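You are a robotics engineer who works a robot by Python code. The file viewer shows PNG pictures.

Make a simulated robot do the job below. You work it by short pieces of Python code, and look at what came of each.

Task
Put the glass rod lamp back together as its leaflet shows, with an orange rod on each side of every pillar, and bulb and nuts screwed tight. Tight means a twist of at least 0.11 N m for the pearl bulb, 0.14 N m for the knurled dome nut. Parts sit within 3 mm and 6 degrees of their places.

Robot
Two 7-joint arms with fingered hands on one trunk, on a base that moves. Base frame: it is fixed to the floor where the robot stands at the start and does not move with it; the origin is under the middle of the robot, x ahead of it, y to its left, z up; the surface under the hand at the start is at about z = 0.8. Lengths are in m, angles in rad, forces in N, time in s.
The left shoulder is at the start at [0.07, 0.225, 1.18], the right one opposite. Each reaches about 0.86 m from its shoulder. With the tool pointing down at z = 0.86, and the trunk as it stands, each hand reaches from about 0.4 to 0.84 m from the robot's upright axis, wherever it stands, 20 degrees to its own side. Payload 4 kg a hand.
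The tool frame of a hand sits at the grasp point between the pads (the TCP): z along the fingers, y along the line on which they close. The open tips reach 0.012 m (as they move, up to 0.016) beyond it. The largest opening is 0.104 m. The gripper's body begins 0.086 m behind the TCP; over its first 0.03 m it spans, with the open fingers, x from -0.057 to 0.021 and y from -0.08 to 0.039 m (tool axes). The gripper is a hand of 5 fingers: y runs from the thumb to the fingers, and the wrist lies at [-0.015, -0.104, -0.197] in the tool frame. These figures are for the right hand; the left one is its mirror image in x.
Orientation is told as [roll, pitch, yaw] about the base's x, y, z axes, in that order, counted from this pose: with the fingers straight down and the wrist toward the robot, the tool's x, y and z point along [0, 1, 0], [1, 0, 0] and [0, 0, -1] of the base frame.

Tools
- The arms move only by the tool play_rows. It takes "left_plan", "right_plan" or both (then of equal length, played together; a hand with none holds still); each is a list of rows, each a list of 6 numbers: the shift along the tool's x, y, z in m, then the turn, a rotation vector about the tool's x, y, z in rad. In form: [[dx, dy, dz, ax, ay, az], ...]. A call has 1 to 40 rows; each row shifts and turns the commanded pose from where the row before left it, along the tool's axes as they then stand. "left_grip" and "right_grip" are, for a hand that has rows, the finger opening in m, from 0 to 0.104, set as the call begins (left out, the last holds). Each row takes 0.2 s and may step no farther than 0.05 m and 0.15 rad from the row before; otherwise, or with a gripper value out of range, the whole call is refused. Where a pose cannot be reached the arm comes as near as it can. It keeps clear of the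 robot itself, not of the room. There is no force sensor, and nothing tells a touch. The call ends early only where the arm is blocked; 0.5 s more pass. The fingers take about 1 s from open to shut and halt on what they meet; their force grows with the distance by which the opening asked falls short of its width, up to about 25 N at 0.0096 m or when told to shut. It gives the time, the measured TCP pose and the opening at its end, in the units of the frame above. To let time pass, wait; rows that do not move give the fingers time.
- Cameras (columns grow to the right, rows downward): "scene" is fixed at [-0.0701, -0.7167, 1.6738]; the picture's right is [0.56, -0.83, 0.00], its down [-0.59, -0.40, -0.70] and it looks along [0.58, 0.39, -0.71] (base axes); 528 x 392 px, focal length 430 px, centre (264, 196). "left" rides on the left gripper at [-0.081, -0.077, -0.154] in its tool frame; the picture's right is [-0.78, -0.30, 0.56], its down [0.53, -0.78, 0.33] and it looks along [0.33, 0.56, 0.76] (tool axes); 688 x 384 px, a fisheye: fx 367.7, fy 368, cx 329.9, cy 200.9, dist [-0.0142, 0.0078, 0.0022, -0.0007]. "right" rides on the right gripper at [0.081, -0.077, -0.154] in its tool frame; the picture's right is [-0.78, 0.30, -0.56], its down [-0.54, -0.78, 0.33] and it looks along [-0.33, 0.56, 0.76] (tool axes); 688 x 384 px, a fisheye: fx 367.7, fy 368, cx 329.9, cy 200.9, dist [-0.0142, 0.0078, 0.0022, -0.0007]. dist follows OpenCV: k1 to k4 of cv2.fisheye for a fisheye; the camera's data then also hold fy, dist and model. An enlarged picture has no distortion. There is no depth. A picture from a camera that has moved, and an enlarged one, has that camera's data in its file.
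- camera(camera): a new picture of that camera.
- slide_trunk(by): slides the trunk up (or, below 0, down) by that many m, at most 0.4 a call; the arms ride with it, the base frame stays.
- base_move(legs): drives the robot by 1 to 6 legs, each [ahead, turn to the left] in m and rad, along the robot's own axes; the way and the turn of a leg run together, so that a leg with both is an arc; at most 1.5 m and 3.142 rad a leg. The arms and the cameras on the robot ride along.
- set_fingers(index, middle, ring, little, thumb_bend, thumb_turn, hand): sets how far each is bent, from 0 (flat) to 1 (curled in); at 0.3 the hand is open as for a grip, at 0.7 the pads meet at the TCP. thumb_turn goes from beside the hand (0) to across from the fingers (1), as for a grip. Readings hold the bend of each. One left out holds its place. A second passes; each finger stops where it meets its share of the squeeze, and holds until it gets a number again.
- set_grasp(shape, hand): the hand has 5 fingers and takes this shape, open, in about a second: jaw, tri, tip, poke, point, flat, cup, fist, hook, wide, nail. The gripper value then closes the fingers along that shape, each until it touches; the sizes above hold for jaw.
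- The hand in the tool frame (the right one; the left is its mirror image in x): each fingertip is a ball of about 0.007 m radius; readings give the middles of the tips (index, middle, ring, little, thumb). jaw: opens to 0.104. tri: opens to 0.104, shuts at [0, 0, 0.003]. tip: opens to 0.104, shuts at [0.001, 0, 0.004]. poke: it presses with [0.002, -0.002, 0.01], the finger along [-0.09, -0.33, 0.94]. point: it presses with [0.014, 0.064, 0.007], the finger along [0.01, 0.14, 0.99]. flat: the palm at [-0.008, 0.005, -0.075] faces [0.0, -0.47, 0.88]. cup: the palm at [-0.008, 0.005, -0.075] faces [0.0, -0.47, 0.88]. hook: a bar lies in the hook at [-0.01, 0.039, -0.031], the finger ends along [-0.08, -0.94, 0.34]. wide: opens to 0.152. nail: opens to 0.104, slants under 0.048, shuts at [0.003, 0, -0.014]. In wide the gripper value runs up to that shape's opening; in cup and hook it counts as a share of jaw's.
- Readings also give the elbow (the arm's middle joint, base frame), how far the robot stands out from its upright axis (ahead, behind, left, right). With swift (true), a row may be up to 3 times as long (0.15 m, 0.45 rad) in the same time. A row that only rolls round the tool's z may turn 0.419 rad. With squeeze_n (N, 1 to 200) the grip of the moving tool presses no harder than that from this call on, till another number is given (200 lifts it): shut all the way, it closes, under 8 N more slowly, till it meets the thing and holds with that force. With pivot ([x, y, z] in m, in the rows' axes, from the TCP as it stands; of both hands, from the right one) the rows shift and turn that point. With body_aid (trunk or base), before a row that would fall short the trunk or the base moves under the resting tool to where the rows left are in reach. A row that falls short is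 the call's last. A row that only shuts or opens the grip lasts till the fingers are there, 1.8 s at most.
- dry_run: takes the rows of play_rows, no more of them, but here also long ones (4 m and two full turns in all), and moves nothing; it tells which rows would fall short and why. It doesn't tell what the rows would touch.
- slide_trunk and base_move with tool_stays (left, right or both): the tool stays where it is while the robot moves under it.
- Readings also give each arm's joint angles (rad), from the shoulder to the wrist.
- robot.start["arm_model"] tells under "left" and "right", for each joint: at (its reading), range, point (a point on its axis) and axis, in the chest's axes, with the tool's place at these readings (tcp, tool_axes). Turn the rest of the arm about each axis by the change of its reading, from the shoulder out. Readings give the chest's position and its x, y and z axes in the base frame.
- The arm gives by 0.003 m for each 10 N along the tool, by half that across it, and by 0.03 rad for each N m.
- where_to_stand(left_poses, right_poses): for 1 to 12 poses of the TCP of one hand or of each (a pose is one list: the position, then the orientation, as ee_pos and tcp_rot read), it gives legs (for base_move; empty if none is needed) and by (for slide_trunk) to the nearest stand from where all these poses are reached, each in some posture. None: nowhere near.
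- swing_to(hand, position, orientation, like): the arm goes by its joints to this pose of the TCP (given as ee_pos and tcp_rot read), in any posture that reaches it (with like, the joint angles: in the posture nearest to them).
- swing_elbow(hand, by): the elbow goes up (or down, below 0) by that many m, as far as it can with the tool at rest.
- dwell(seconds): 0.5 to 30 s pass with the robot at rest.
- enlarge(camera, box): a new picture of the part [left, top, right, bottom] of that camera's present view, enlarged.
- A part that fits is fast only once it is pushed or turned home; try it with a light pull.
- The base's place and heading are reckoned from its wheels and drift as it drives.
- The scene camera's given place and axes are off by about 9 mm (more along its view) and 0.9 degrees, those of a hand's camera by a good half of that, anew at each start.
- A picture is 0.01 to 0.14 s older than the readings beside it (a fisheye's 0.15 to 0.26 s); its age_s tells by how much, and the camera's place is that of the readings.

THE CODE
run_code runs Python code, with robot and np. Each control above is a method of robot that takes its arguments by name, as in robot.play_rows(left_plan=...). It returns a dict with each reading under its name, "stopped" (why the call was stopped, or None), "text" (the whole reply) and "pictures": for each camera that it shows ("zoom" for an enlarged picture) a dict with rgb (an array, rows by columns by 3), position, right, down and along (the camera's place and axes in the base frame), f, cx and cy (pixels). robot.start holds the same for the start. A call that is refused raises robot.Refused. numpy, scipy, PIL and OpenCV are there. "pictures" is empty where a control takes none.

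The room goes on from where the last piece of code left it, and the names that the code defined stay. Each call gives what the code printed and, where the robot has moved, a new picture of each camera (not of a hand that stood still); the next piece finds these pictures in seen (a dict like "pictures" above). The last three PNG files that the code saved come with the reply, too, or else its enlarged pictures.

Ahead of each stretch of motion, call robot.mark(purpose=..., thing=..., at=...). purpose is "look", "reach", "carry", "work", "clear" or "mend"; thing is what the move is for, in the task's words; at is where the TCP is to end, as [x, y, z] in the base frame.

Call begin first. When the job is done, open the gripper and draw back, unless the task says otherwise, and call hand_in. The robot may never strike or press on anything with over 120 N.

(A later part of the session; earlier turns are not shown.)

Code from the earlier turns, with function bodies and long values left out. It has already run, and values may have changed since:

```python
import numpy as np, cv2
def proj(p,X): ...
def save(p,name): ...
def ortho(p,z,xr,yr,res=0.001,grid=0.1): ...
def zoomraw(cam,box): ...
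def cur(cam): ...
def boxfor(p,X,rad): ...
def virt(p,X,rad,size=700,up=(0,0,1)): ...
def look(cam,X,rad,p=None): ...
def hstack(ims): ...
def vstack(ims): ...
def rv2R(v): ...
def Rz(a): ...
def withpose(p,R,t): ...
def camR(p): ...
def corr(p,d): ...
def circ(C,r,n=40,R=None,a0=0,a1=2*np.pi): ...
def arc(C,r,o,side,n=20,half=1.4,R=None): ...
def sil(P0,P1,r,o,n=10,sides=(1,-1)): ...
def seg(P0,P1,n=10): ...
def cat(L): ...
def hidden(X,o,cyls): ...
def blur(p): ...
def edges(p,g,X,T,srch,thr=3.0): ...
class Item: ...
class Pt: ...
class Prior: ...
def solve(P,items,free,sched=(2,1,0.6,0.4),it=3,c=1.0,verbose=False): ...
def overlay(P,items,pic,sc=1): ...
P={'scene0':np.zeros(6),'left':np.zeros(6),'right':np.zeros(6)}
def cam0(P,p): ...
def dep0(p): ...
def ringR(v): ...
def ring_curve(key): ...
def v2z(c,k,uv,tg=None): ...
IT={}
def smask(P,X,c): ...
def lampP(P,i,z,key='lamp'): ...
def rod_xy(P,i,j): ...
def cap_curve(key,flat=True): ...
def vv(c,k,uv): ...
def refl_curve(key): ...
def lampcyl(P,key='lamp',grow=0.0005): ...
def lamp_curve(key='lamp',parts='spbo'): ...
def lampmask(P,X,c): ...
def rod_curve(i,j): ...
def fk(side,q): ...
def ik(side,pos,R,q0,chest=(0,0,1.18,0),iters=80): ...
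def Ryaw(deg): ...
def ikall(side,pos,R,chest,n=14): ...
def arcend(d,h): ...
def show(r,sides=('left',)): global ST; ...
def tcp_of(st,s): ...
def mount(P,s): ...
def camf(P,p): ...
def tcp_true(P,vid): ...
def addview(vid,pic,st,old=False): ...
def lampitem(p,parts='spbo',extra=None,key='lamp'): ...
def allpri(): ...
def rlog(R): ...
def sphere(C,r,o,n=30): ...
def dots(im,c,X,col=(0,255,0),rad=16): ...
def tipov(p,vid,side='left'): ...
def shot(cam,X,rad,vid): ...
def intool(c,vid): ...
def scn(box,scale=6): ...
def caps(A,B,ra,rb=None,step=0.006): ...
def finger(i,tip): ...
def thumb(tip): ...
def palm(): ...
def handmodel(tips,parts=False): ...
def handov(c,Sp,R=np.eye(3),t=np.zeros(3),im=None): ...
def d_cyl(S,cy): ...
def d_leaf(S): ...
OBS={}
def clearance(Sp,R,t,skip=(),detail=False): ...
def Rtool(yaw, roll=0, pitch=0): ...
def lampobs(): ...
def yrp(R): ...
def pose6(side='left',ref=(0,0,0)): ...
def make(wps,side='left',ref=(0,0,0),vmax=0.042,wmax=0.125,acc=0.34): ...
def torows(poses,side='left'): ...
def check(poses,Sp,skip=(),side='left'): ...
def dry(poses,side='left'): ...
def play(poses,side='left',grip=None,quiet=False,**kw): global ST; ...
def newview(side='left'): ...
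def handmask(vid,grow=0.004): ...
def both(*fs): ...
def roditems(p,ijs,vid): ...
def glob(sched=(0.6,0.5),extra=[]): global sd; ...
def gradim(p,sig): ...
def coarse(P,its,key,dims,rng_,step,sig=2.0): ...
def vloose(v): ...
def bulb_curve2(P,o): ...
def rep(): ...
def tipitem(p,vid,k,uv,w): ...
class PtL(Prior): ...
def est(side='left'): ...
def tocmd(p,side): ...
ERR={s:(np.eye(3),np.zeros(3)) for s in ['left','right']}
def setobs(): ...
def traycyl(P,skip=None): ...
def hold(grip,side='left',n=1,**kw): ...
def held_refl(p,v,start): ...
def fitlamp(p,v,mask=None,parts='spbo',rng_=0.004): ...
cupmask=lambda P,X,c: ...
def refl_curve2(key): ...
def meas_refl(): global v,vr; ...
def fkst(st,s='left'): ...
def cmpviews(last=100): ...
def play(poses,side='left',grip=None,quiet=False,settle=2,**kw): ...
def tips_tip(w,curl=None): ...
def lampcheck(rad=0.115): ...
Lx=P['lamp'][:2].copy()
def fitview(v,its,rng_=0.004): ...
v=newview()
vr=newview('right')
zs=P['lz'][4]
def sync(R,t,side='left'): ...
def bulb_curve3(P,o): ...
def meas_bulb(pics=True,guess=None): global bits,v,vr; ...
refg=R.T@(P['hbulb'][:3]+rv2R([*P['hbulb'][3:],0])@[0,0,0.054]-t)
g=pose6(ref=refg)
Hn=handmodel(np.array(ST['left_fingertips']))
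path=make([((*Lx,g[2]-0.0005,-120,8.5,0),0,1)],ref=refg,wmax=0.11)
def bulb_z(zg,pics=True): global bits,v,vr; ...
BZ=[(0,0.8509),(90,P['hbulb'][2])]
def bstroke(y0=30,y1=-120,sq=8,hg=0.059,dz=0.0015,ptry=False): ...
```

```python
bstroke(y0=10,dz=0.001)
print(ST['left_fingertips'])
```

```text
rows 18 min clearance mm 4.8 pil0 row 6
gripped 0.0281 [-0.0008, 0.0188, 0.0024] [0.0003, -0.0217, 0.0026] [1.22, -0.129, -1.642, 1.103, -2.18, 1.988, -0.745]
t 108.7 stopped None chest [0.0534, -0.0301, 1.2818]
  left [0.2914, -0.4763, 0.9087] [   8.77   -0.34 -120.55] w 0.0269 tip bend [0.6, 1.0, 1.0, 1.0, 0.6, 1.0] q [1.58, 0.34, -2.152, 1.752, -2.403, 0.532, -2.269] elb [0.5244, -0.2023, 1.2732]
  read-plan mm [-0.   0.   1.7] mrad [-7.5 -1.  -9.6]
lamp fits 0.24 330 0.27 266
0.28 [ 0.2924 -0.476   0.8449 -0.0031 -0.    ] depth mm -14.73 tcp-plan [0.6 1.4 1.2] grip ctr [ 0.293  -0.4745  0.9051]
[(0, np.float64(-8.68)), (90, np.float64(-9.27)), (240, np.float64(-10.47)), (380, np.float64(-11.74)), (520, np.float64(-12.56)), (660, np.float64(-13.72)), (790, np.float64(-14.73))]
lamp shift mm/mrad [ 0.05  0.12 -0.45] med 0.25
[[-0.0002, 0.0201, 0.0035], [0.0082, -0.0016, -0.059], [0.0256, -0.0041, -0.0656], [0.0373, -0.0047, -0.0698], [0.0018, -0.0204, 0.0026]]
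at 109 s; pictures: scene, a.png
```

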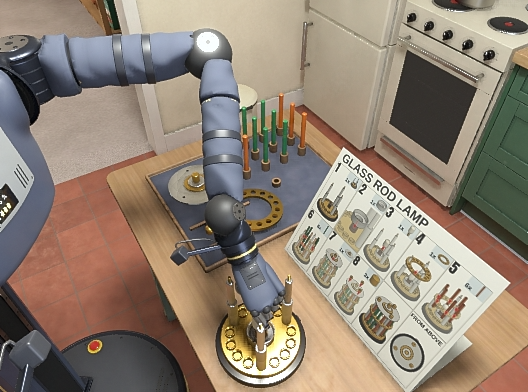

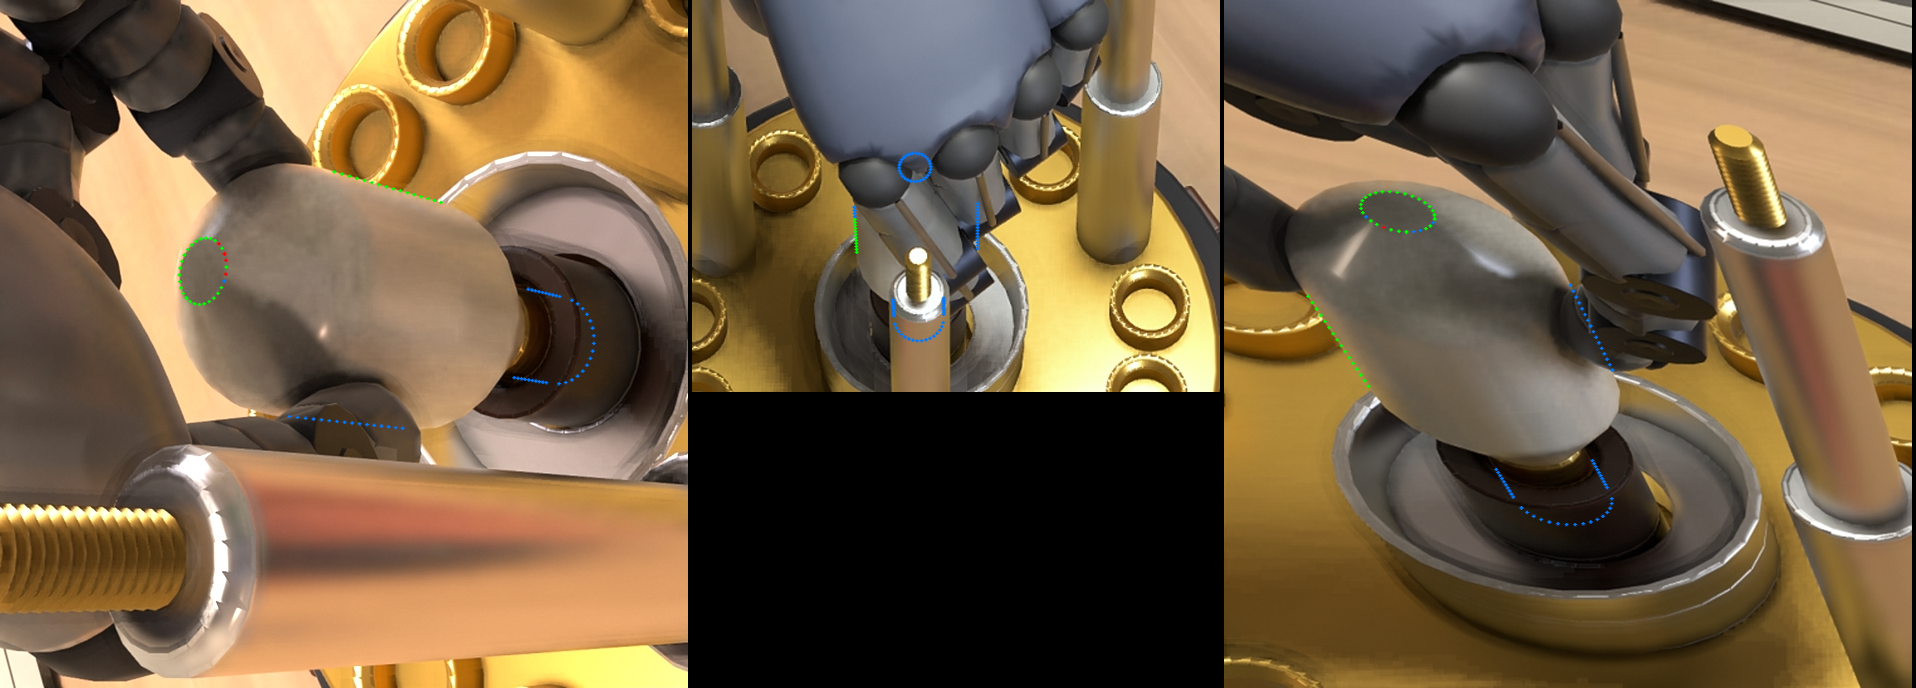

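```python
bstroke(y0=10,dz=0.0008)
print(ST['left_fingertips'])
```

```text
rows 18 min clearance mm 4.0 pil0 row 6
gripped 0.0265 [-0.0011, 0.0197, 0.0041] [-0.0008, -0.0217, 0.003] [1.223, -0.129, -1.642, 1.105, -2.175, 1.981, -0.745]
t 120.4 stopped None chest [0.0539, -0.0303, 1.2756]
  left [0.2905, -0.4759, 0.9081] [   8.59   -0.23 -120.21] w 0.0246 tip bend [0.6, 1.0, 1.0, 1.0, 0.6, 1.0] q [1.593, 0.34, -2.145, 1.758, -2.37, 0.541, -2.285] elb [0.5256, -0.2022, 1.2738]
  read-plan mm [-0.9  0.4  1.9] mrad [-4.3  0.6 -3.6]
lamp fits 0.28 324 0.26 263
0.28 [ 0.2924 -0.4759  0.8439 -0.0013 -0.0003] depth mm -15.73 tcp-plan [-0.4  1.1  1.7] grip ctr [ 0.292  -0.4748  0.9047]
[(0, np.float64(-8.68)), (90, np.float64(-9.27)), (240, np.float64(-10.47)), (380, np.float64(-11.74)), (520, np.float64(-12.56)), (660, np.float64(-13.72)), (790, np.float64(-14.73)), (920, np.float64(-15.73))]
lamp shift mm/mrad [ 0.06  0.13 -0.  ] med 0.23
[[-0.0001, 0.0189, 0.0036], [0.0092, -0.0021, -0.0581], [0.0241, -0.0051, -0.0654], [0.0365, -0.0049, -0.0706], [-0.0008, -0.0217, 0.003]]
at 120 s; pictures: scene, a.png
```

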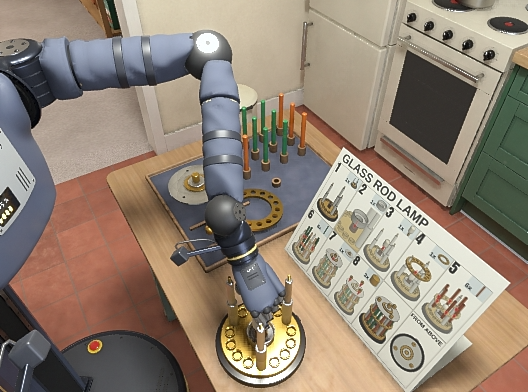

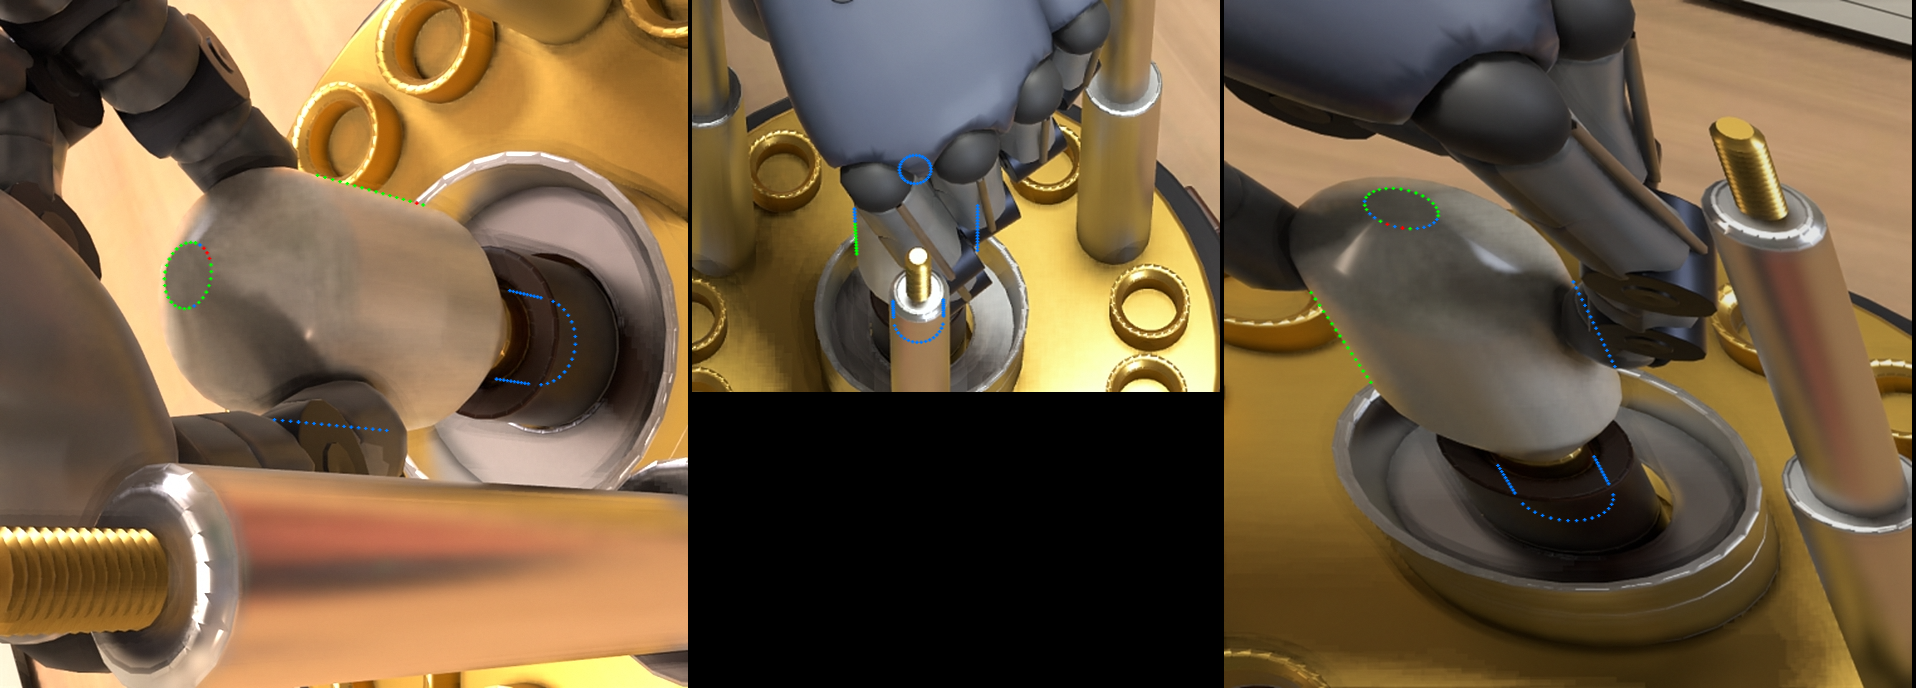

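```python
bstroke(y0=10,dz=0.0005)
print(ST['left_fingertips'])
```

```text
rows 18 min clearance mm 4.1 pil0 row 6
gripped 0.0256 [-0.0004, 0.0203, 0.0037] [0.0005, -0.0211, 0.0029] [1.234, -0.127, -1.655, 1.114, -2.162, 1.981, -0.74]
t 132.3 stopped None chest [0.0541, -0.0308, 1.2786]
  left [0.2895, -0.4769, 0.9074] [   9.05   -0.23 -120.55] w 0.024 tip bend [0.6, 1.0, 1.0, 1.0, 0.61, 1.0] q [1.583, 0.337, -2.147, 1.751, -2.386, 0.541, -2.286] elb [0.5234, -0.2052, 1.2723]
  read-plan mm [-1.9 -0.6  1.9] mrad [-8.3 -6.3 -9.6]
lamp fits 0.27 327 0.23 266
0.31 [ 0.2923 -0.476   0.8429 -0.0022 -0.0002] depth mm -16.65 tcp-plan [-0.3  0.7  2.4] grip ctr [ 0.2921 -0.4752  0.9047]
[(0, np.float64(-8.68)), (90, np.float64(-9.27)), (240, np.float64(-10.47)), (380, np.float64(-11.74)), (520, np.float64(-12.56)), (660, np.float64(-13.72)), (790, np.float64(-14.73)), (920, np.float64(-15.73)), (1050, np.float64(-16.65))]
lamp shift mm/mrad [ 0.02  0.12 -0.06] med 0.25
[[0.0007, 0.0184, 0.0046], [0.0081, -0.002, -0.0591], [0.0247, -0.0039, -0.0647], [0.0372, -0.0046, -0.0695], [0.0002, -0.0216, 0.0027]]
at 132 s; pictures: scene, a.png
```

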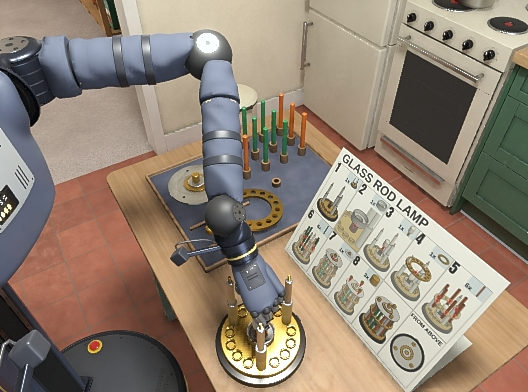

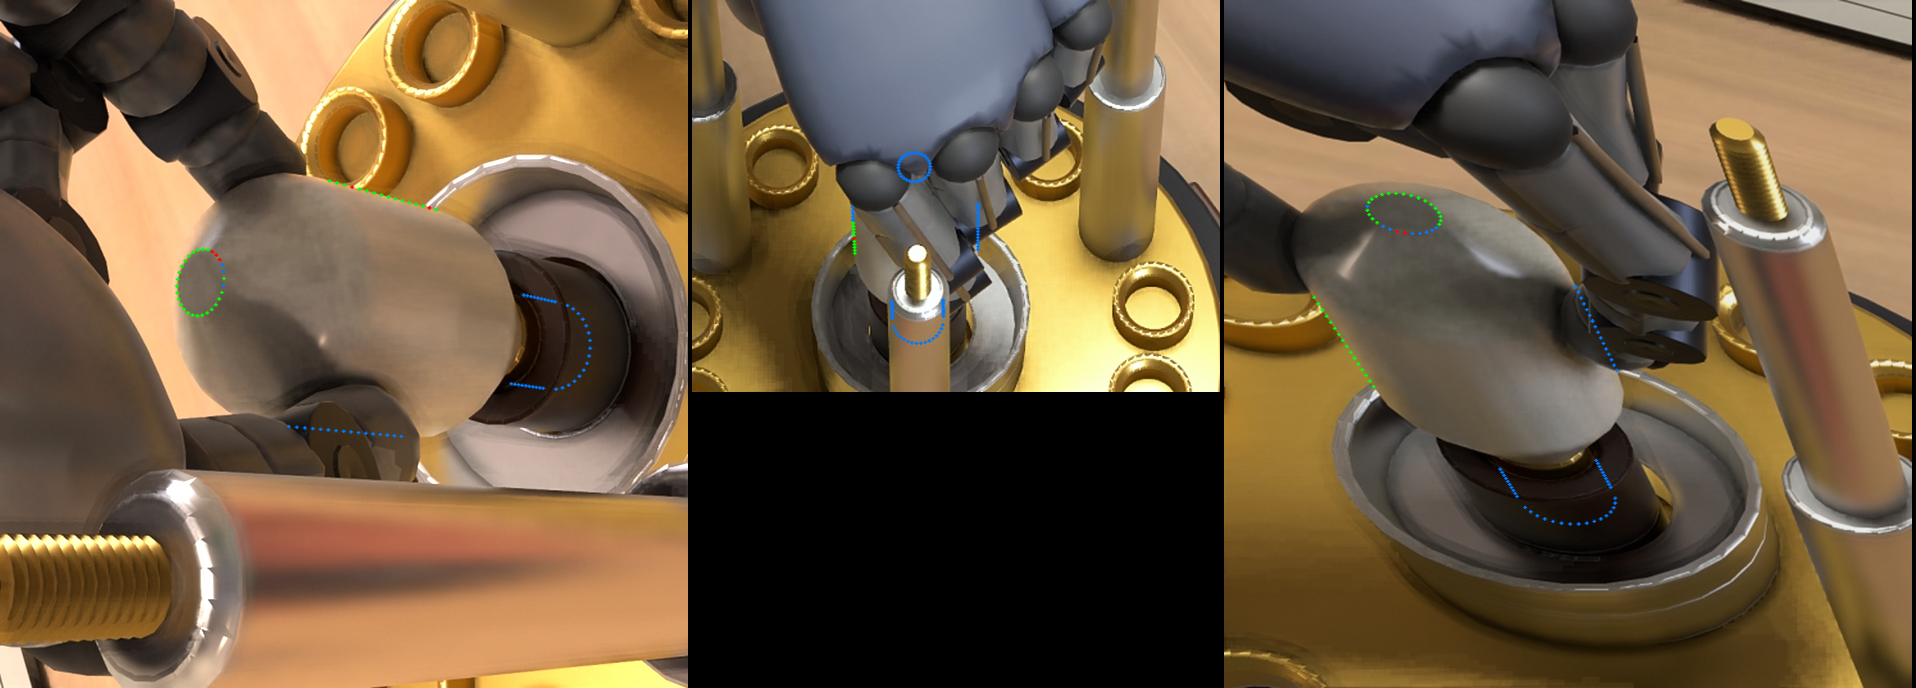

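```python
bstroke(y0=10,y1=-60,dz=0.0003,sq=10,hg=0.060)
print(ST['left_fingertips'])
```

```text
rows 18 min clearance mm 3.9 pil0 row 6
gripped 0.0248 [0.0, 0.0206, 0.0041] [-0.0002, -0.0198, 0.003] [1.206, -0.131, -1.625, 1.1, -2.206, 1.988, -0.756]
t 142.3 stopped None chest [0.0504, -0.0306, 1.2787]
  left [0.2865, -0.4788, 0.9079] [  8.37  -0.17 -60.33] w 0.0248 tip bend [0.6, 1.0, 1.0, 1.0, 0.61, 1.0] q [1.379, 0.148, -1.902, 1.684, -2.466, 1.438, -1.442] elb [0.4719, -0.234, 1.2105]
  read-plan mm [-5.8 -1.9  2.1] mrad [-3.8  0.5 -5.8]
lamp fits 0.23 278 0.23 209
0.27 [ 0.2924 -0.4759  0.8424 -0.0013  0.0047] depth mm -17.21 tcp-plan [-5.2 -1.1  2.2] grip ctr [ 0.2872 -0.477   0.9048]
[(0, np.float64(-8.68)), (90, np.float64(-9.27)), (240, np.float64(-10.47)), (380, np.float64(-11.74)), (520, np.float64(-12.56)), (660, np.float64(-13.72)), (790, np.float64(-14.73)), (920, np.float64(-15.73)), (1050, np.float64(-16.65)), (1120, np.float64(-17.21))]
lamp shift mm/mrad [-0.01  0.05 -0.39] med 0.26
[[-0.0001, 0.02, 0.0037], [0.0086, -0.0029, -0.0585], [0.0253, -0.0058, -0.0653], [0.0372, -0.0042, -0.0702], [-0.0027, -0.019, 0.003]]
at 142 s; pictures: scene, left, a.png
```

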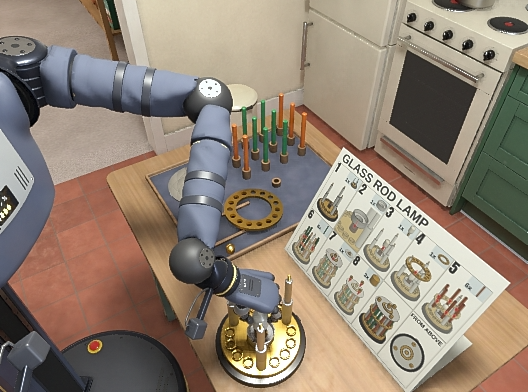

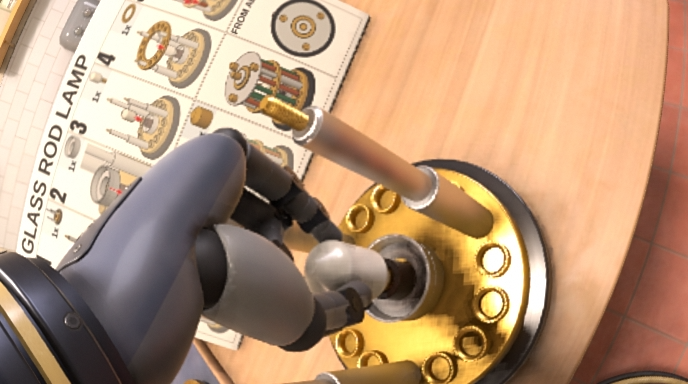

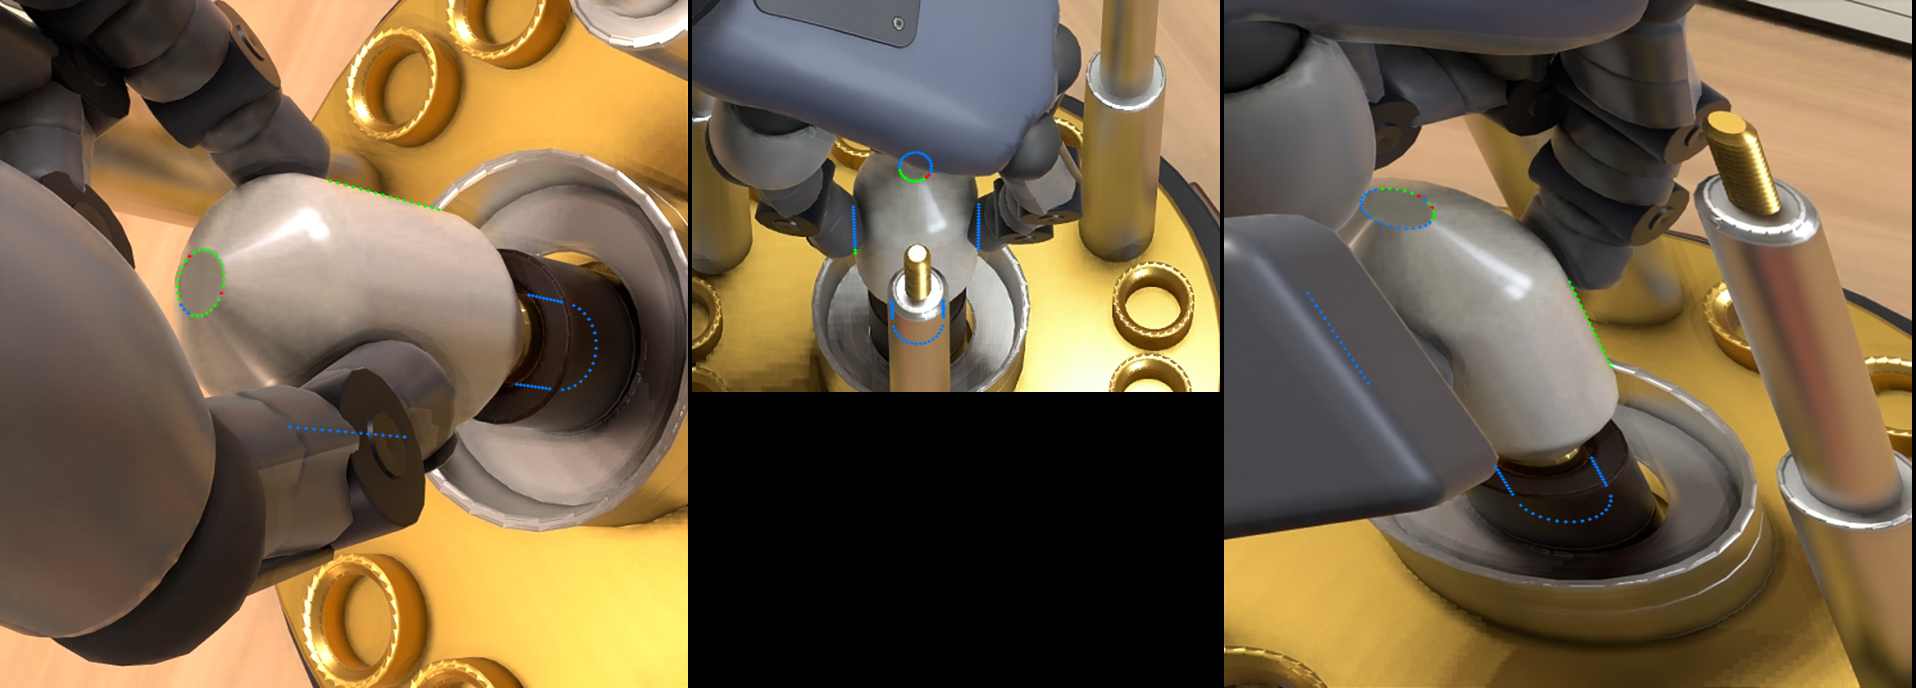

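```python
def unwrap(p,C,prof,n=720):
    c=camf(P,p); a=np.arange(n)*2*np.pi/n; out=[];ms=[]
    for r_,h,nz in prof:
        X=np.c_[C[0]+r_*np.cos(a),C[1]+r_*np.sin(a),np.full(n,C[2]+h)]
        N=np.c_[np.cos(a)*np.sqrt(1-nz*nz),np.sin(a)*np.sqrt(1-nz*nz),np.full(n,nz)]; d=c['position']-X; d/=np.linalg.norm(d,axis=1,keepdims=True)
        uv=proj(c,X); out.append(uv); ms.append((N*d).sum(1)>0.2)
    uv=np.array(out,np.float32); im=cv2.remap(p['rgb'],uv[...,0],uv[...,1],cv2.INTER_CUBIC); im[~np.array(ms)]=0
    return im,np.array(ms)
bprof=[(0.004+0.012*s,0.0793-0.012*s,0.7) for s in np.linspace(0.05,0.85,90)]+[(0.016,h,0) for h in np.linspace(0.063,0.037,150)]
def bulbpic():
    return shot('left',P['hbulb'][:3]+[0,0,0.06],0.027,v)
pb1=bulbpic(); B1=(pb1,P['hbulb'][:3].copy())
u,m=unwrap(pb1,B1[1],bprof)
def hp(u,m,s=12):
    g=u.astype(np.float32).mean(2); mf=m.astype(np.float32); g1=cv2.GaussianBlur(g*mf,(0,0),1.5)/(cv2.GaussianBlur(mf,(0,0),1.5)+1e-6); g2=cv2.GaussianBlur(g*mf,(0,0),s)/(cv2.GaussianBlur(mf,(0,0),s)+1e-6)
    return (g1-g2)*mf
save(hstack([pb1,vstack([u,np.repeat((128+hp(u,m)*20).clip(0,255).astype(np.uint8)[...,None],3,2)])]),'a.png')
```

```text
at 142 s; pictures: a.png
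```

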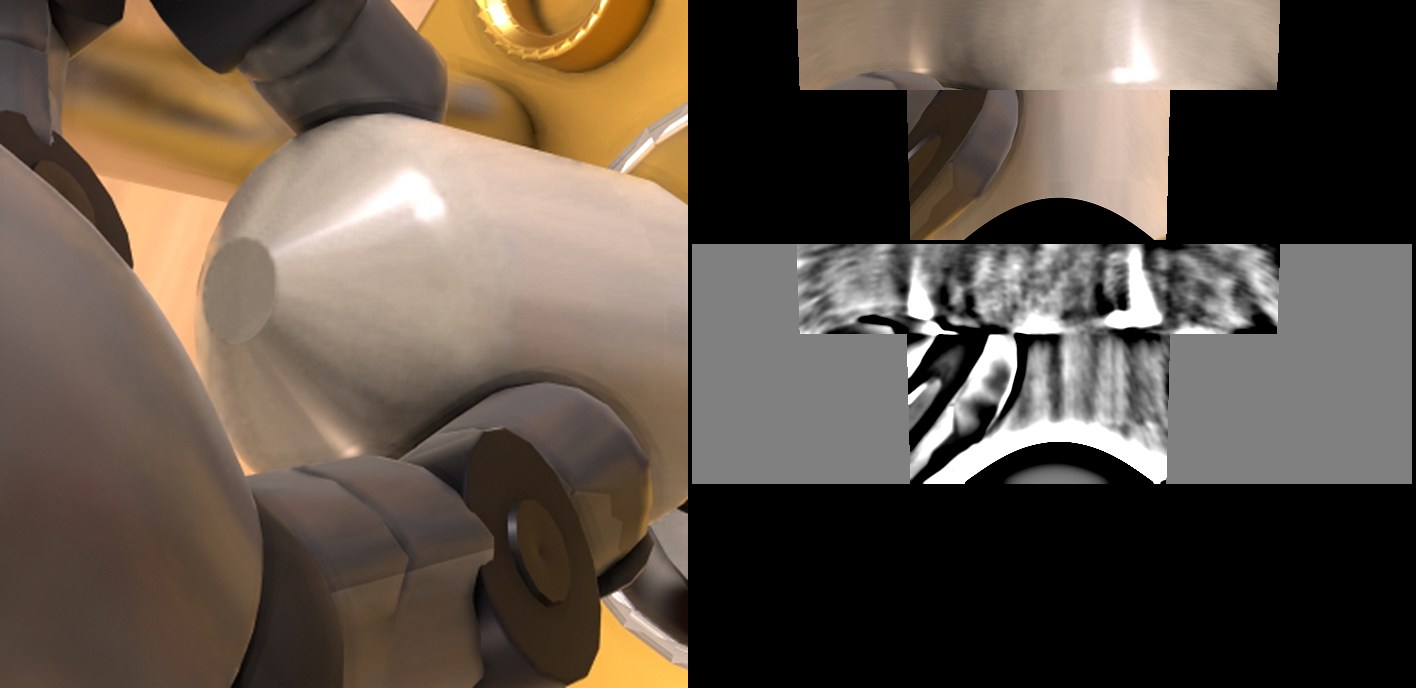

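```python
def rotmatch(A,B,rng=(-60,15)):
    (ua,ma),(ub,mb)=[unwrap(p,C,bprof) for p,C in (A,B)]
    def prep(u,m):
        g=u.astype(np.float32).mean(2); med=np.median(g[m&(g>0)]); m=m&(g>0.75*med)&(g<1.25*med); m=cv2.erode(m.astype(np.uint8),np.ones((7,9)))>0
        h=hp(u,m,6); return np.clip(h,-3,3),m
    ha,ma=prep(ua,ma); hb,mb=prep(ub,mb); out=[]
    for s in range(rng[0]*2,rng[1]*2):
        x=np.roll(ha,s,1); mm=np.roll(ma,s,1)&mb
        out.append((s/2,(x*hb)[mm].sum()/np.sqrt((x*x)[mm].sum()*(hb*hb)[mm].sum()+1e-9)))
    out=np.array(out); pk=[i for i in range(1,len(out)-1) if out[i,1]>out[i-1,1] and out[i,1]>=out[i+1,1]]
    pk=sorted(pk,key=lambda i:-out[i,1])[:4]; print('rotation peaks',[(out[i,0],round(out[i,1],2)) for i in pk])
    return vstack([ua,ub,np.repeat((128+ha*40).clip(0,255).astype(np.uint8)[...,None],3,2),np.repeat((128+hb*40).clip(0,255).astype(np.uint8)[...,None],3,2)])
hold(0.040,settle=0); bulb_z(P['hbulb'][2],pics=False); B2=(bulbpic(),P['hbulb'][:3].copy()); im=rotmatch(B1,B2,(-20,20)); save(hstack([B2[0],im]),'a.png'); print(ST['left_fingertips'])
```

```text
t 143.8 stopped None chest [0.0528, -0.0315, 1.2796]
  left [0.2878, -0.4776, 0.9085] [  8.42  -0.23 -60.28] w 0.0397 tip bend [0.54, 0.94, 0.96, 0.97, 0.54, 1.0] q [1.379, 0.148, -1.902, 1.682, -2.463, 1.44, -1.443] elb [0.4718, -0.235, 1.2081]
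  read-plan mm [-4.5 -0.7  2.7] mrad [-4.1 -0.8 -4.8]
lamp fits 0.23 273 0.26 213
0.27 [ 0.2923 -0.4759  0.8427 -0.0013  0.0014] depth mm -16.9 tcp-plan [-3.6 -0.4  2.6] grip ctr [ 0.2888 -0.4763  0.9053]
rotation peaks [(np.float64(1.0), np.float64(0.6)), (np.float64(-12.5), np.float64(0.13)), (np.float64(16.0), np.float64(-0.02))]
[[-0.0001, 0.0272, 0.0042], [0.0087, -0.0042, -0.0474], [0.0252, -0.007, -0.0564], [0.0376, -0.0077, -0.0632], [0.0002, -0.0284, 0.0031]]
at 144 s; pictures: scene, left, a.png
```

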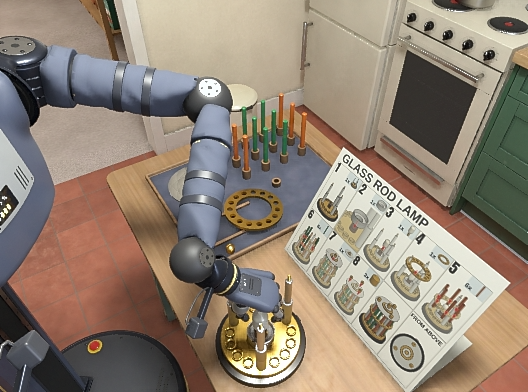

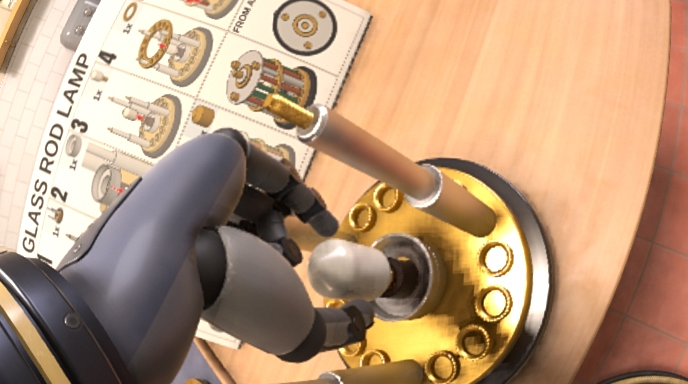

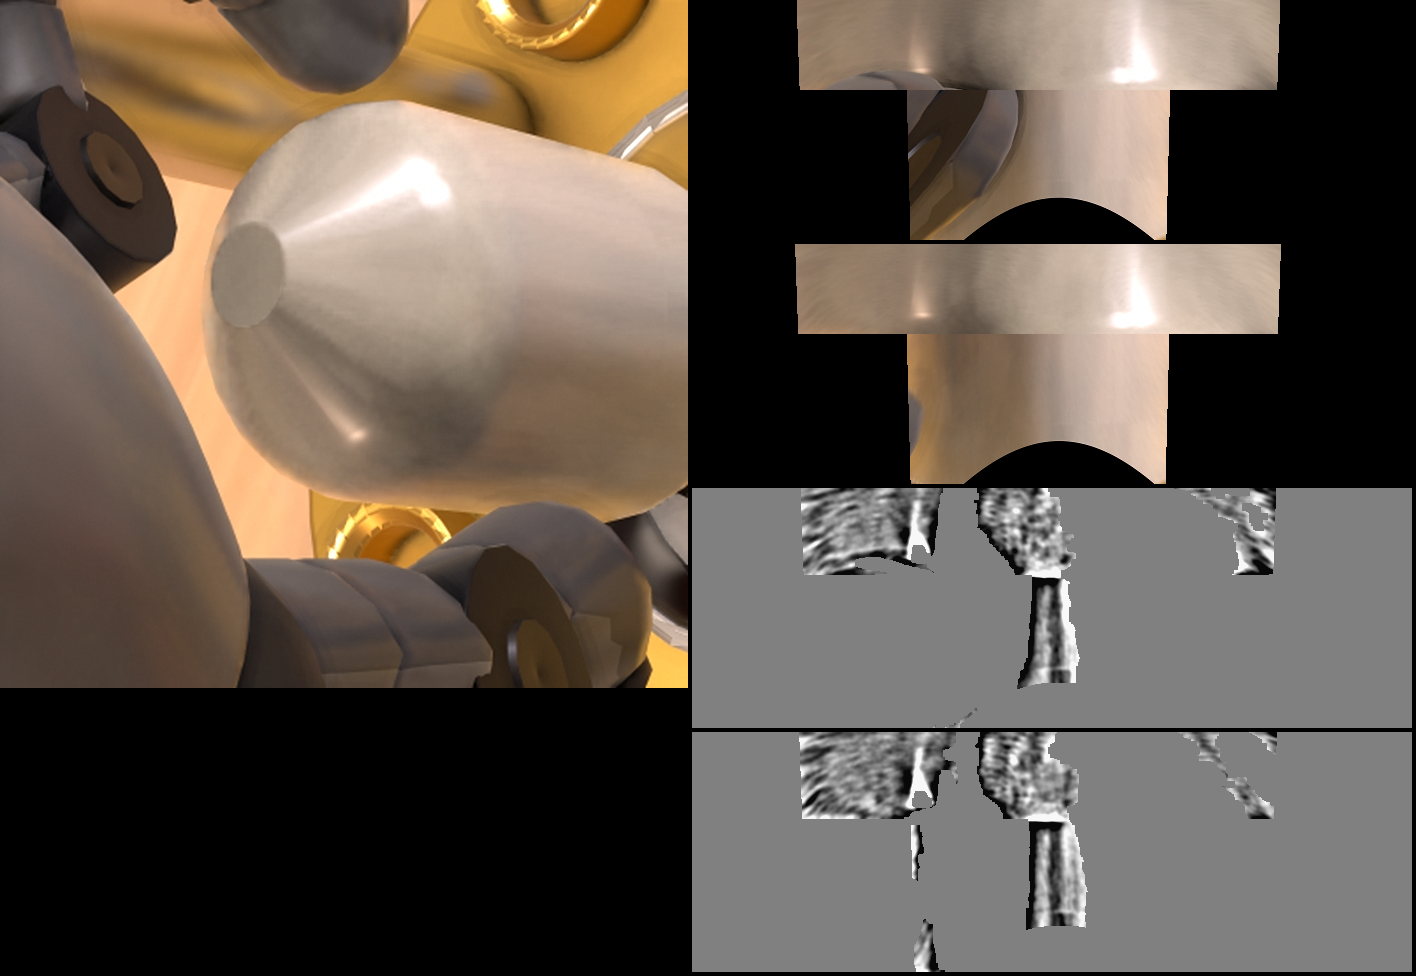

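```python
sync(*tcp_true(P,v))
path=make([((*Lx,P['hbulb'][2]+0.058,-55,8.5,0),0,0.5)],ref=refg); play(path,settle=0)
hold(0.0,squeeze_n=12,settle=0); print(ST['left_fingertips'])
path=make([((*Lx,P['hbulb'][2]+0.0575,-85,8.5,0),0,1)],ref=refg,wmax=0.07); play(path); print(ST['left_fingertips'])
bulb_z(P['hbulb'][2]); B3=(bulbpic(),P['hbulb'][:3].copy())
def rotmatch(A,B,rng=(-60,15)):
    (ua,ma),(ub,mb)=[unwrap(p,C,bprof) for p,C in (A,B)]
    def prep(u,m):
        g=u.astype(np.float32).mean(2); m=m&(g>60)&(g<245); m[84:96]=False; h=hp(u,m,5); bad=cv2.dilate((abs(h)>4).astype(np.uint8),np.ones((9,13)))>0
        m=(cv2.erode(m.astype(np.uint8),np.ones((7,9)))>0)&~bad
        return np.clip(h,-2.5,2.5)*m,m
    ha,ma=prep(ua,ma); hb,mb=prep(ub,mb); out=[]
    for s in range(rng[0]*2,rng[1]*2):
        x=np.roll(ha,s,1); mm=np.roll(ma,s,1)&mb
        out.append((s/2,(x*hb)[mm].sum()/np.sqrt((x*x)[mm].sum()*(hb*hb)[mm].sum()+1e-9)))
    out=np.array(out); pk=[i for i in range(1,len(out)-1) if out[i,1]>out[i-1,1] and out[i,1]>=out[i+1,1]]
    pk=sorted(pk,key=lambda i:-out[i,1])[:4]; print('rotation peaks',[(float(out[i,0]),round(float(out[i,1]),2)) for i in pk])
    return vstack([ua,ub,np.repeat((128+ha*50).clip(0,255).astype(np.uint8)[...,None],3,2),np.repeat((128+hb*50).clip(0,255).astype(np.uint8)[...,None],3,2)])
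im=rotmatch(B2,B3); save(hstack([B3[0],im]),'b.png'); lampcheck();
```

```text
t 144.9 stopped None chest [0.0527, -0.0314, 1.2796]
  left [0.2919, -0.4777, 0.9028] [  8.59  -0.11 -55.12] w 0.0398 tip bend [0.54, 0.93, 0.95, 0.96, 0.54, 1.0] q [1.361, 0.133, -1.894, 1.649, -2.452, 1.487, -1.388] elb [0.4638, -0.2395, 1.2053]
  read-plan mm [-0.5 -0.8 -1. ] mrad [-0.7 -2.5 -2.1]
t 146.0 stopped None chest [0.053, -0.0316, 1.2796]
  left [0.2929, -0.4787, 0.9035] [  8.65  -0.06 -55.12] w 0.0288 tip bend [0.61, 0.95, 0.97, 0.98, 0.57, 1.0] q [1.36, 0.133, -1.895, 1.649, -2.452, 1.487, -1.388] elb [0.4638, -0.2395, 1.2053]
  read-plan mm [ 0.5 -1.8 -0.3] mrad [ 0.7 -2.7 -2.1]
[[0.0, 0.0177, 0.004], [0.0088, -0.004, -0.0503], [0.025, -0.0069, -0.0586], [0.0359, -0.0082, -0.0641], [0.0002, -0.0219, 0.0027]]
t 148.8 stopped None chest [0.052, -0.0298, 1.2779]
  left [0.2902, -0.4771, 0.9035] [  8.65  -0.06 -84.8 ] w 0.0254 tip bend [0.6, 1.0, 1.0, 1.0, 0.59, 1.0] q [1.429, 0.271, -1.972, 1.775, -2.538, 1.119, -1.74] elb [0.5026, -0.2159, 1.2269]
  read-plan mm [-1.7 -0.3  0.2] mrad [-0.8 -2.7  3.5]
[[-0.0001, 0.019, 0.0042], [0.009, -0.0022, -0.058], [0.0246, -0.0036, -0.0653], [0.0374, -0.0058, -0.0698], [-0.0046, -0.0211, 0.003]]
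lamp fits 0.23 279 0.24 247
0.33 [ 0.2922 -0.4758  0.8425  0.001   0.0036] depth mm -17.09 tcp-plan [-0.7  0.9  0.1] grip ctr [ 0.2917 -0.475   0.9003]
rotation peaks [(0.5, 0.29), (13.0, 0.08), (-19.5, 0.07), (-32.0, 0.05)]
lamp shift mm/mrad [ 0.02  0.06 -0.84] med 0.26
at 149 s; pictures: scene, left, a.png, b.png
```

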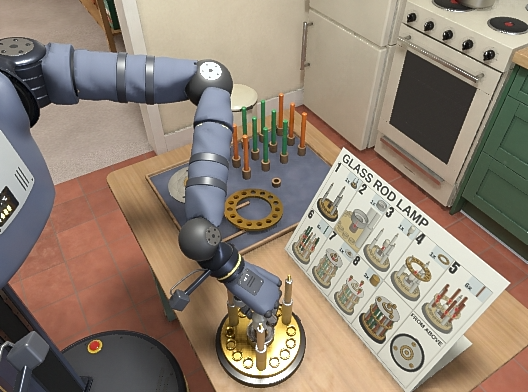

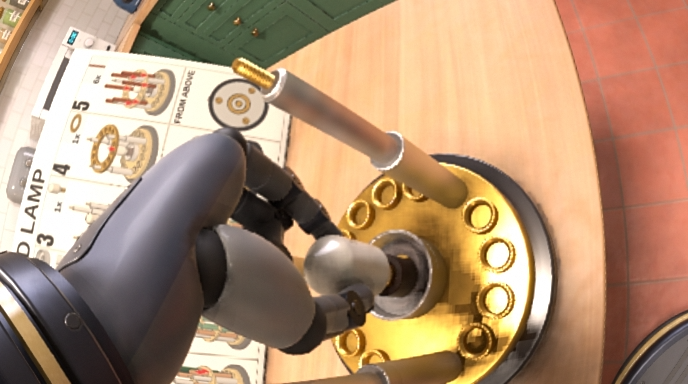

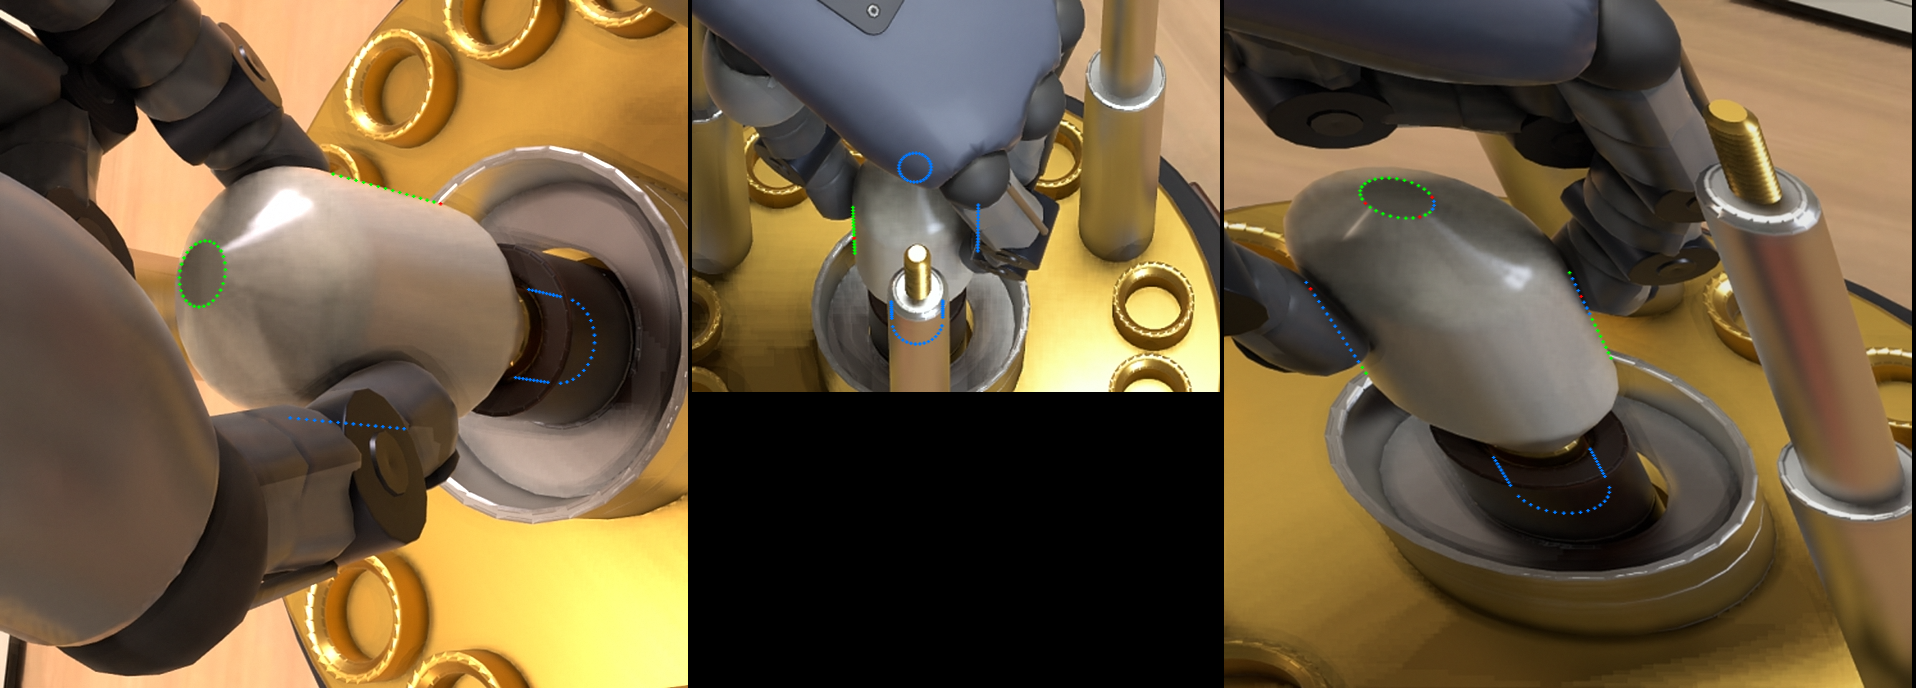

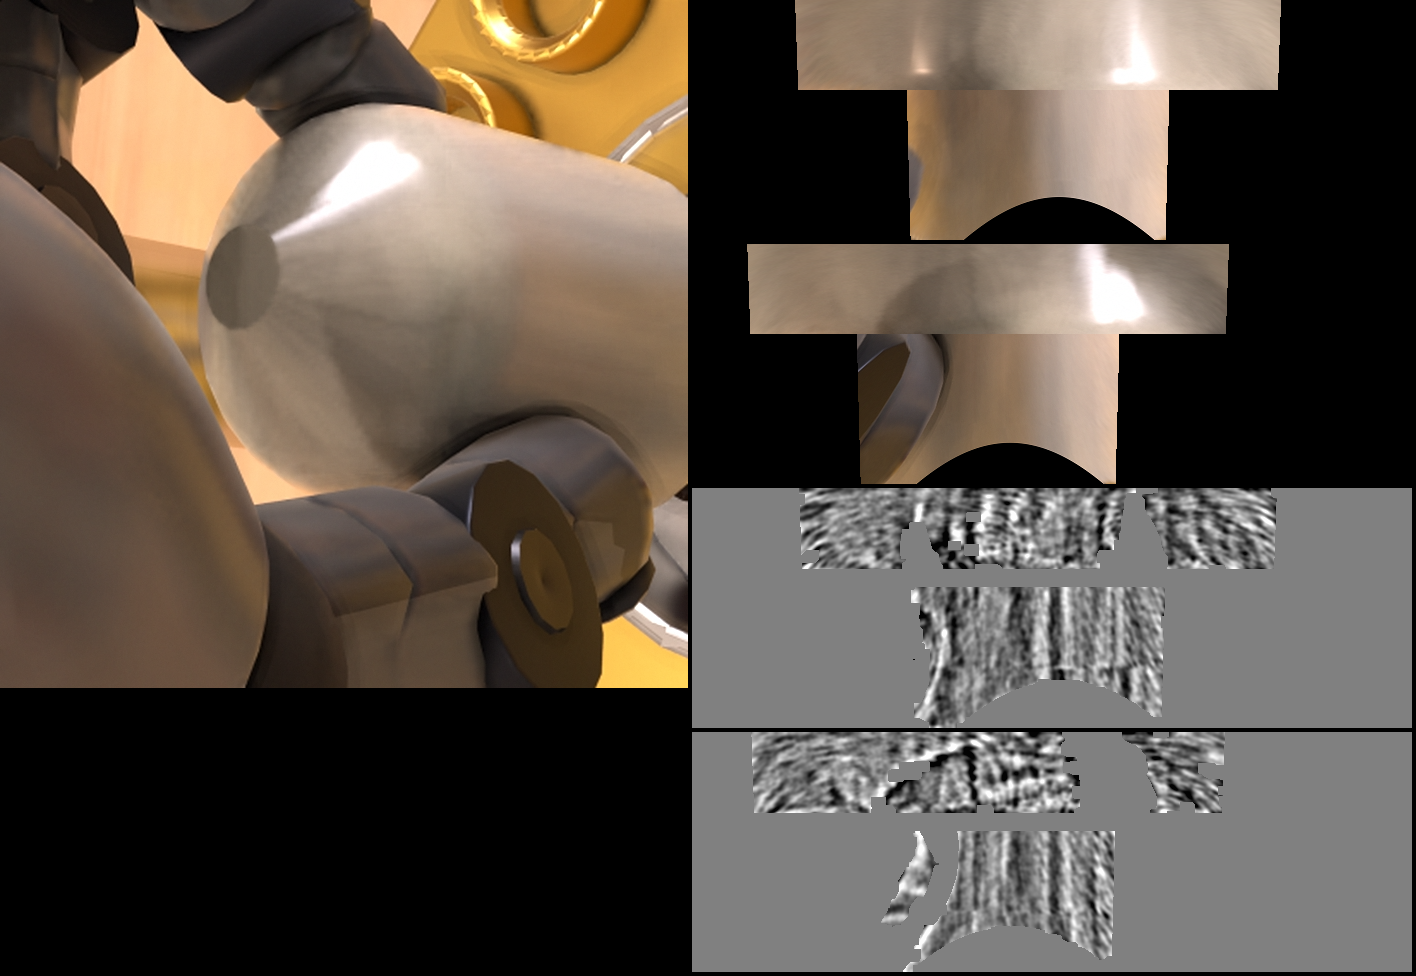

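```python
sync(*tcp_true(P,v)); p=pose6(ref=refg)
OBS['bulb']=[(*Lx,0.016,0.86,P['hbulb'][2]+0.067),(*Lx,0.008,0.86,P['hbulb'][2]+0.0795)]
robot.mark(purpose='clear',thing='pearl bulb',at=[*map(float,Lx),1.03])
hold(0.044,settle=0)
path=make([((*Lx,1.03,-80,8.5,0),0,0.8)],ref=refg); check(path,handmodel(np.array(ST['left_fingertips'])))
play(path,settle=0)
robot.mark(purpose='reach',thing='brass ring',at=[0.528,-0.239,0.825])
r=robot.set_grasp(shape='tri',hand='left'); show(r); print(r['left_fingertips']); TRI=np.array(r['left_fingertips'])
print('bulb depth',(P['hbulb'][2]-zs)*1000)
p,it=lampcheck(); save(p,'a.png')
```

```text
t 150.3 stopped None chest [0.0526, -0.0298, 1.2778]
  left [0.2913, -0.4761, 0.9026] [  8.65  -0.11 -84.97] w 0.0443 tip bend [0.52, 0.93, 0.96, 0.97, 0.52, 1.0] q [1.429, 0.271, -1.974, 1.773, -2.538, 1.115, -1.745] elb [0.5021, -0.2146, 1.2256]
  read-plan mm [ 0.1 -0.2 -0.8] mrad [ 0.2 -1.3 -4.7]
rows 6 min clearance mm 6.4 pil0 row 0
t 151.9 stopped None chest [0.0524, -0.0299, 1.2777]
  left [0.2941, -0.4794, 1.0323] [  8.25   0.   -80.44] w 0.0442 tip bend [0.52, 0.93, 0.95, 0.96, 0.52, 1.0] q [1.656, 0.309, -1.815, 1.897, -2.244, 1.281, -1.796] elb [0.5141, -0.2099, 1.3001]
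  read-plan mm [ 2.1 -2.6 -0.8] mrad [-0.7  4.3 -7.7]
t 152.8 stopped None chest [0.0525, -0.0298, 1.2778]
  left [0.2944, -0.4796, 1.0326] [  8.25  -0.06 -80.5 ] w 0.0951 tri bend [0.3, 0.36, 0.95, 0.96, 0.33, 0.97] q [1.658, 0.309, -1.815, 1.897, -2.244, 1.281, -1.798] elb [0.5141, -0.2099, 1.3001]
[[-0.0083, 0.0581, 0.0029], [0.0091, 0.0504, 0.0048], [0.0247, -0.0067, -0.0559], [0.0361, -0.0076, -0.0616], [0.0001, -0.0594, 0.0013]]
bulb depth -17.09102185665612
lamp shift mm/mrad [ 0.04  0.11 -0.01] med 0.18
at 154 s; pictures: scene, left, a.png
```

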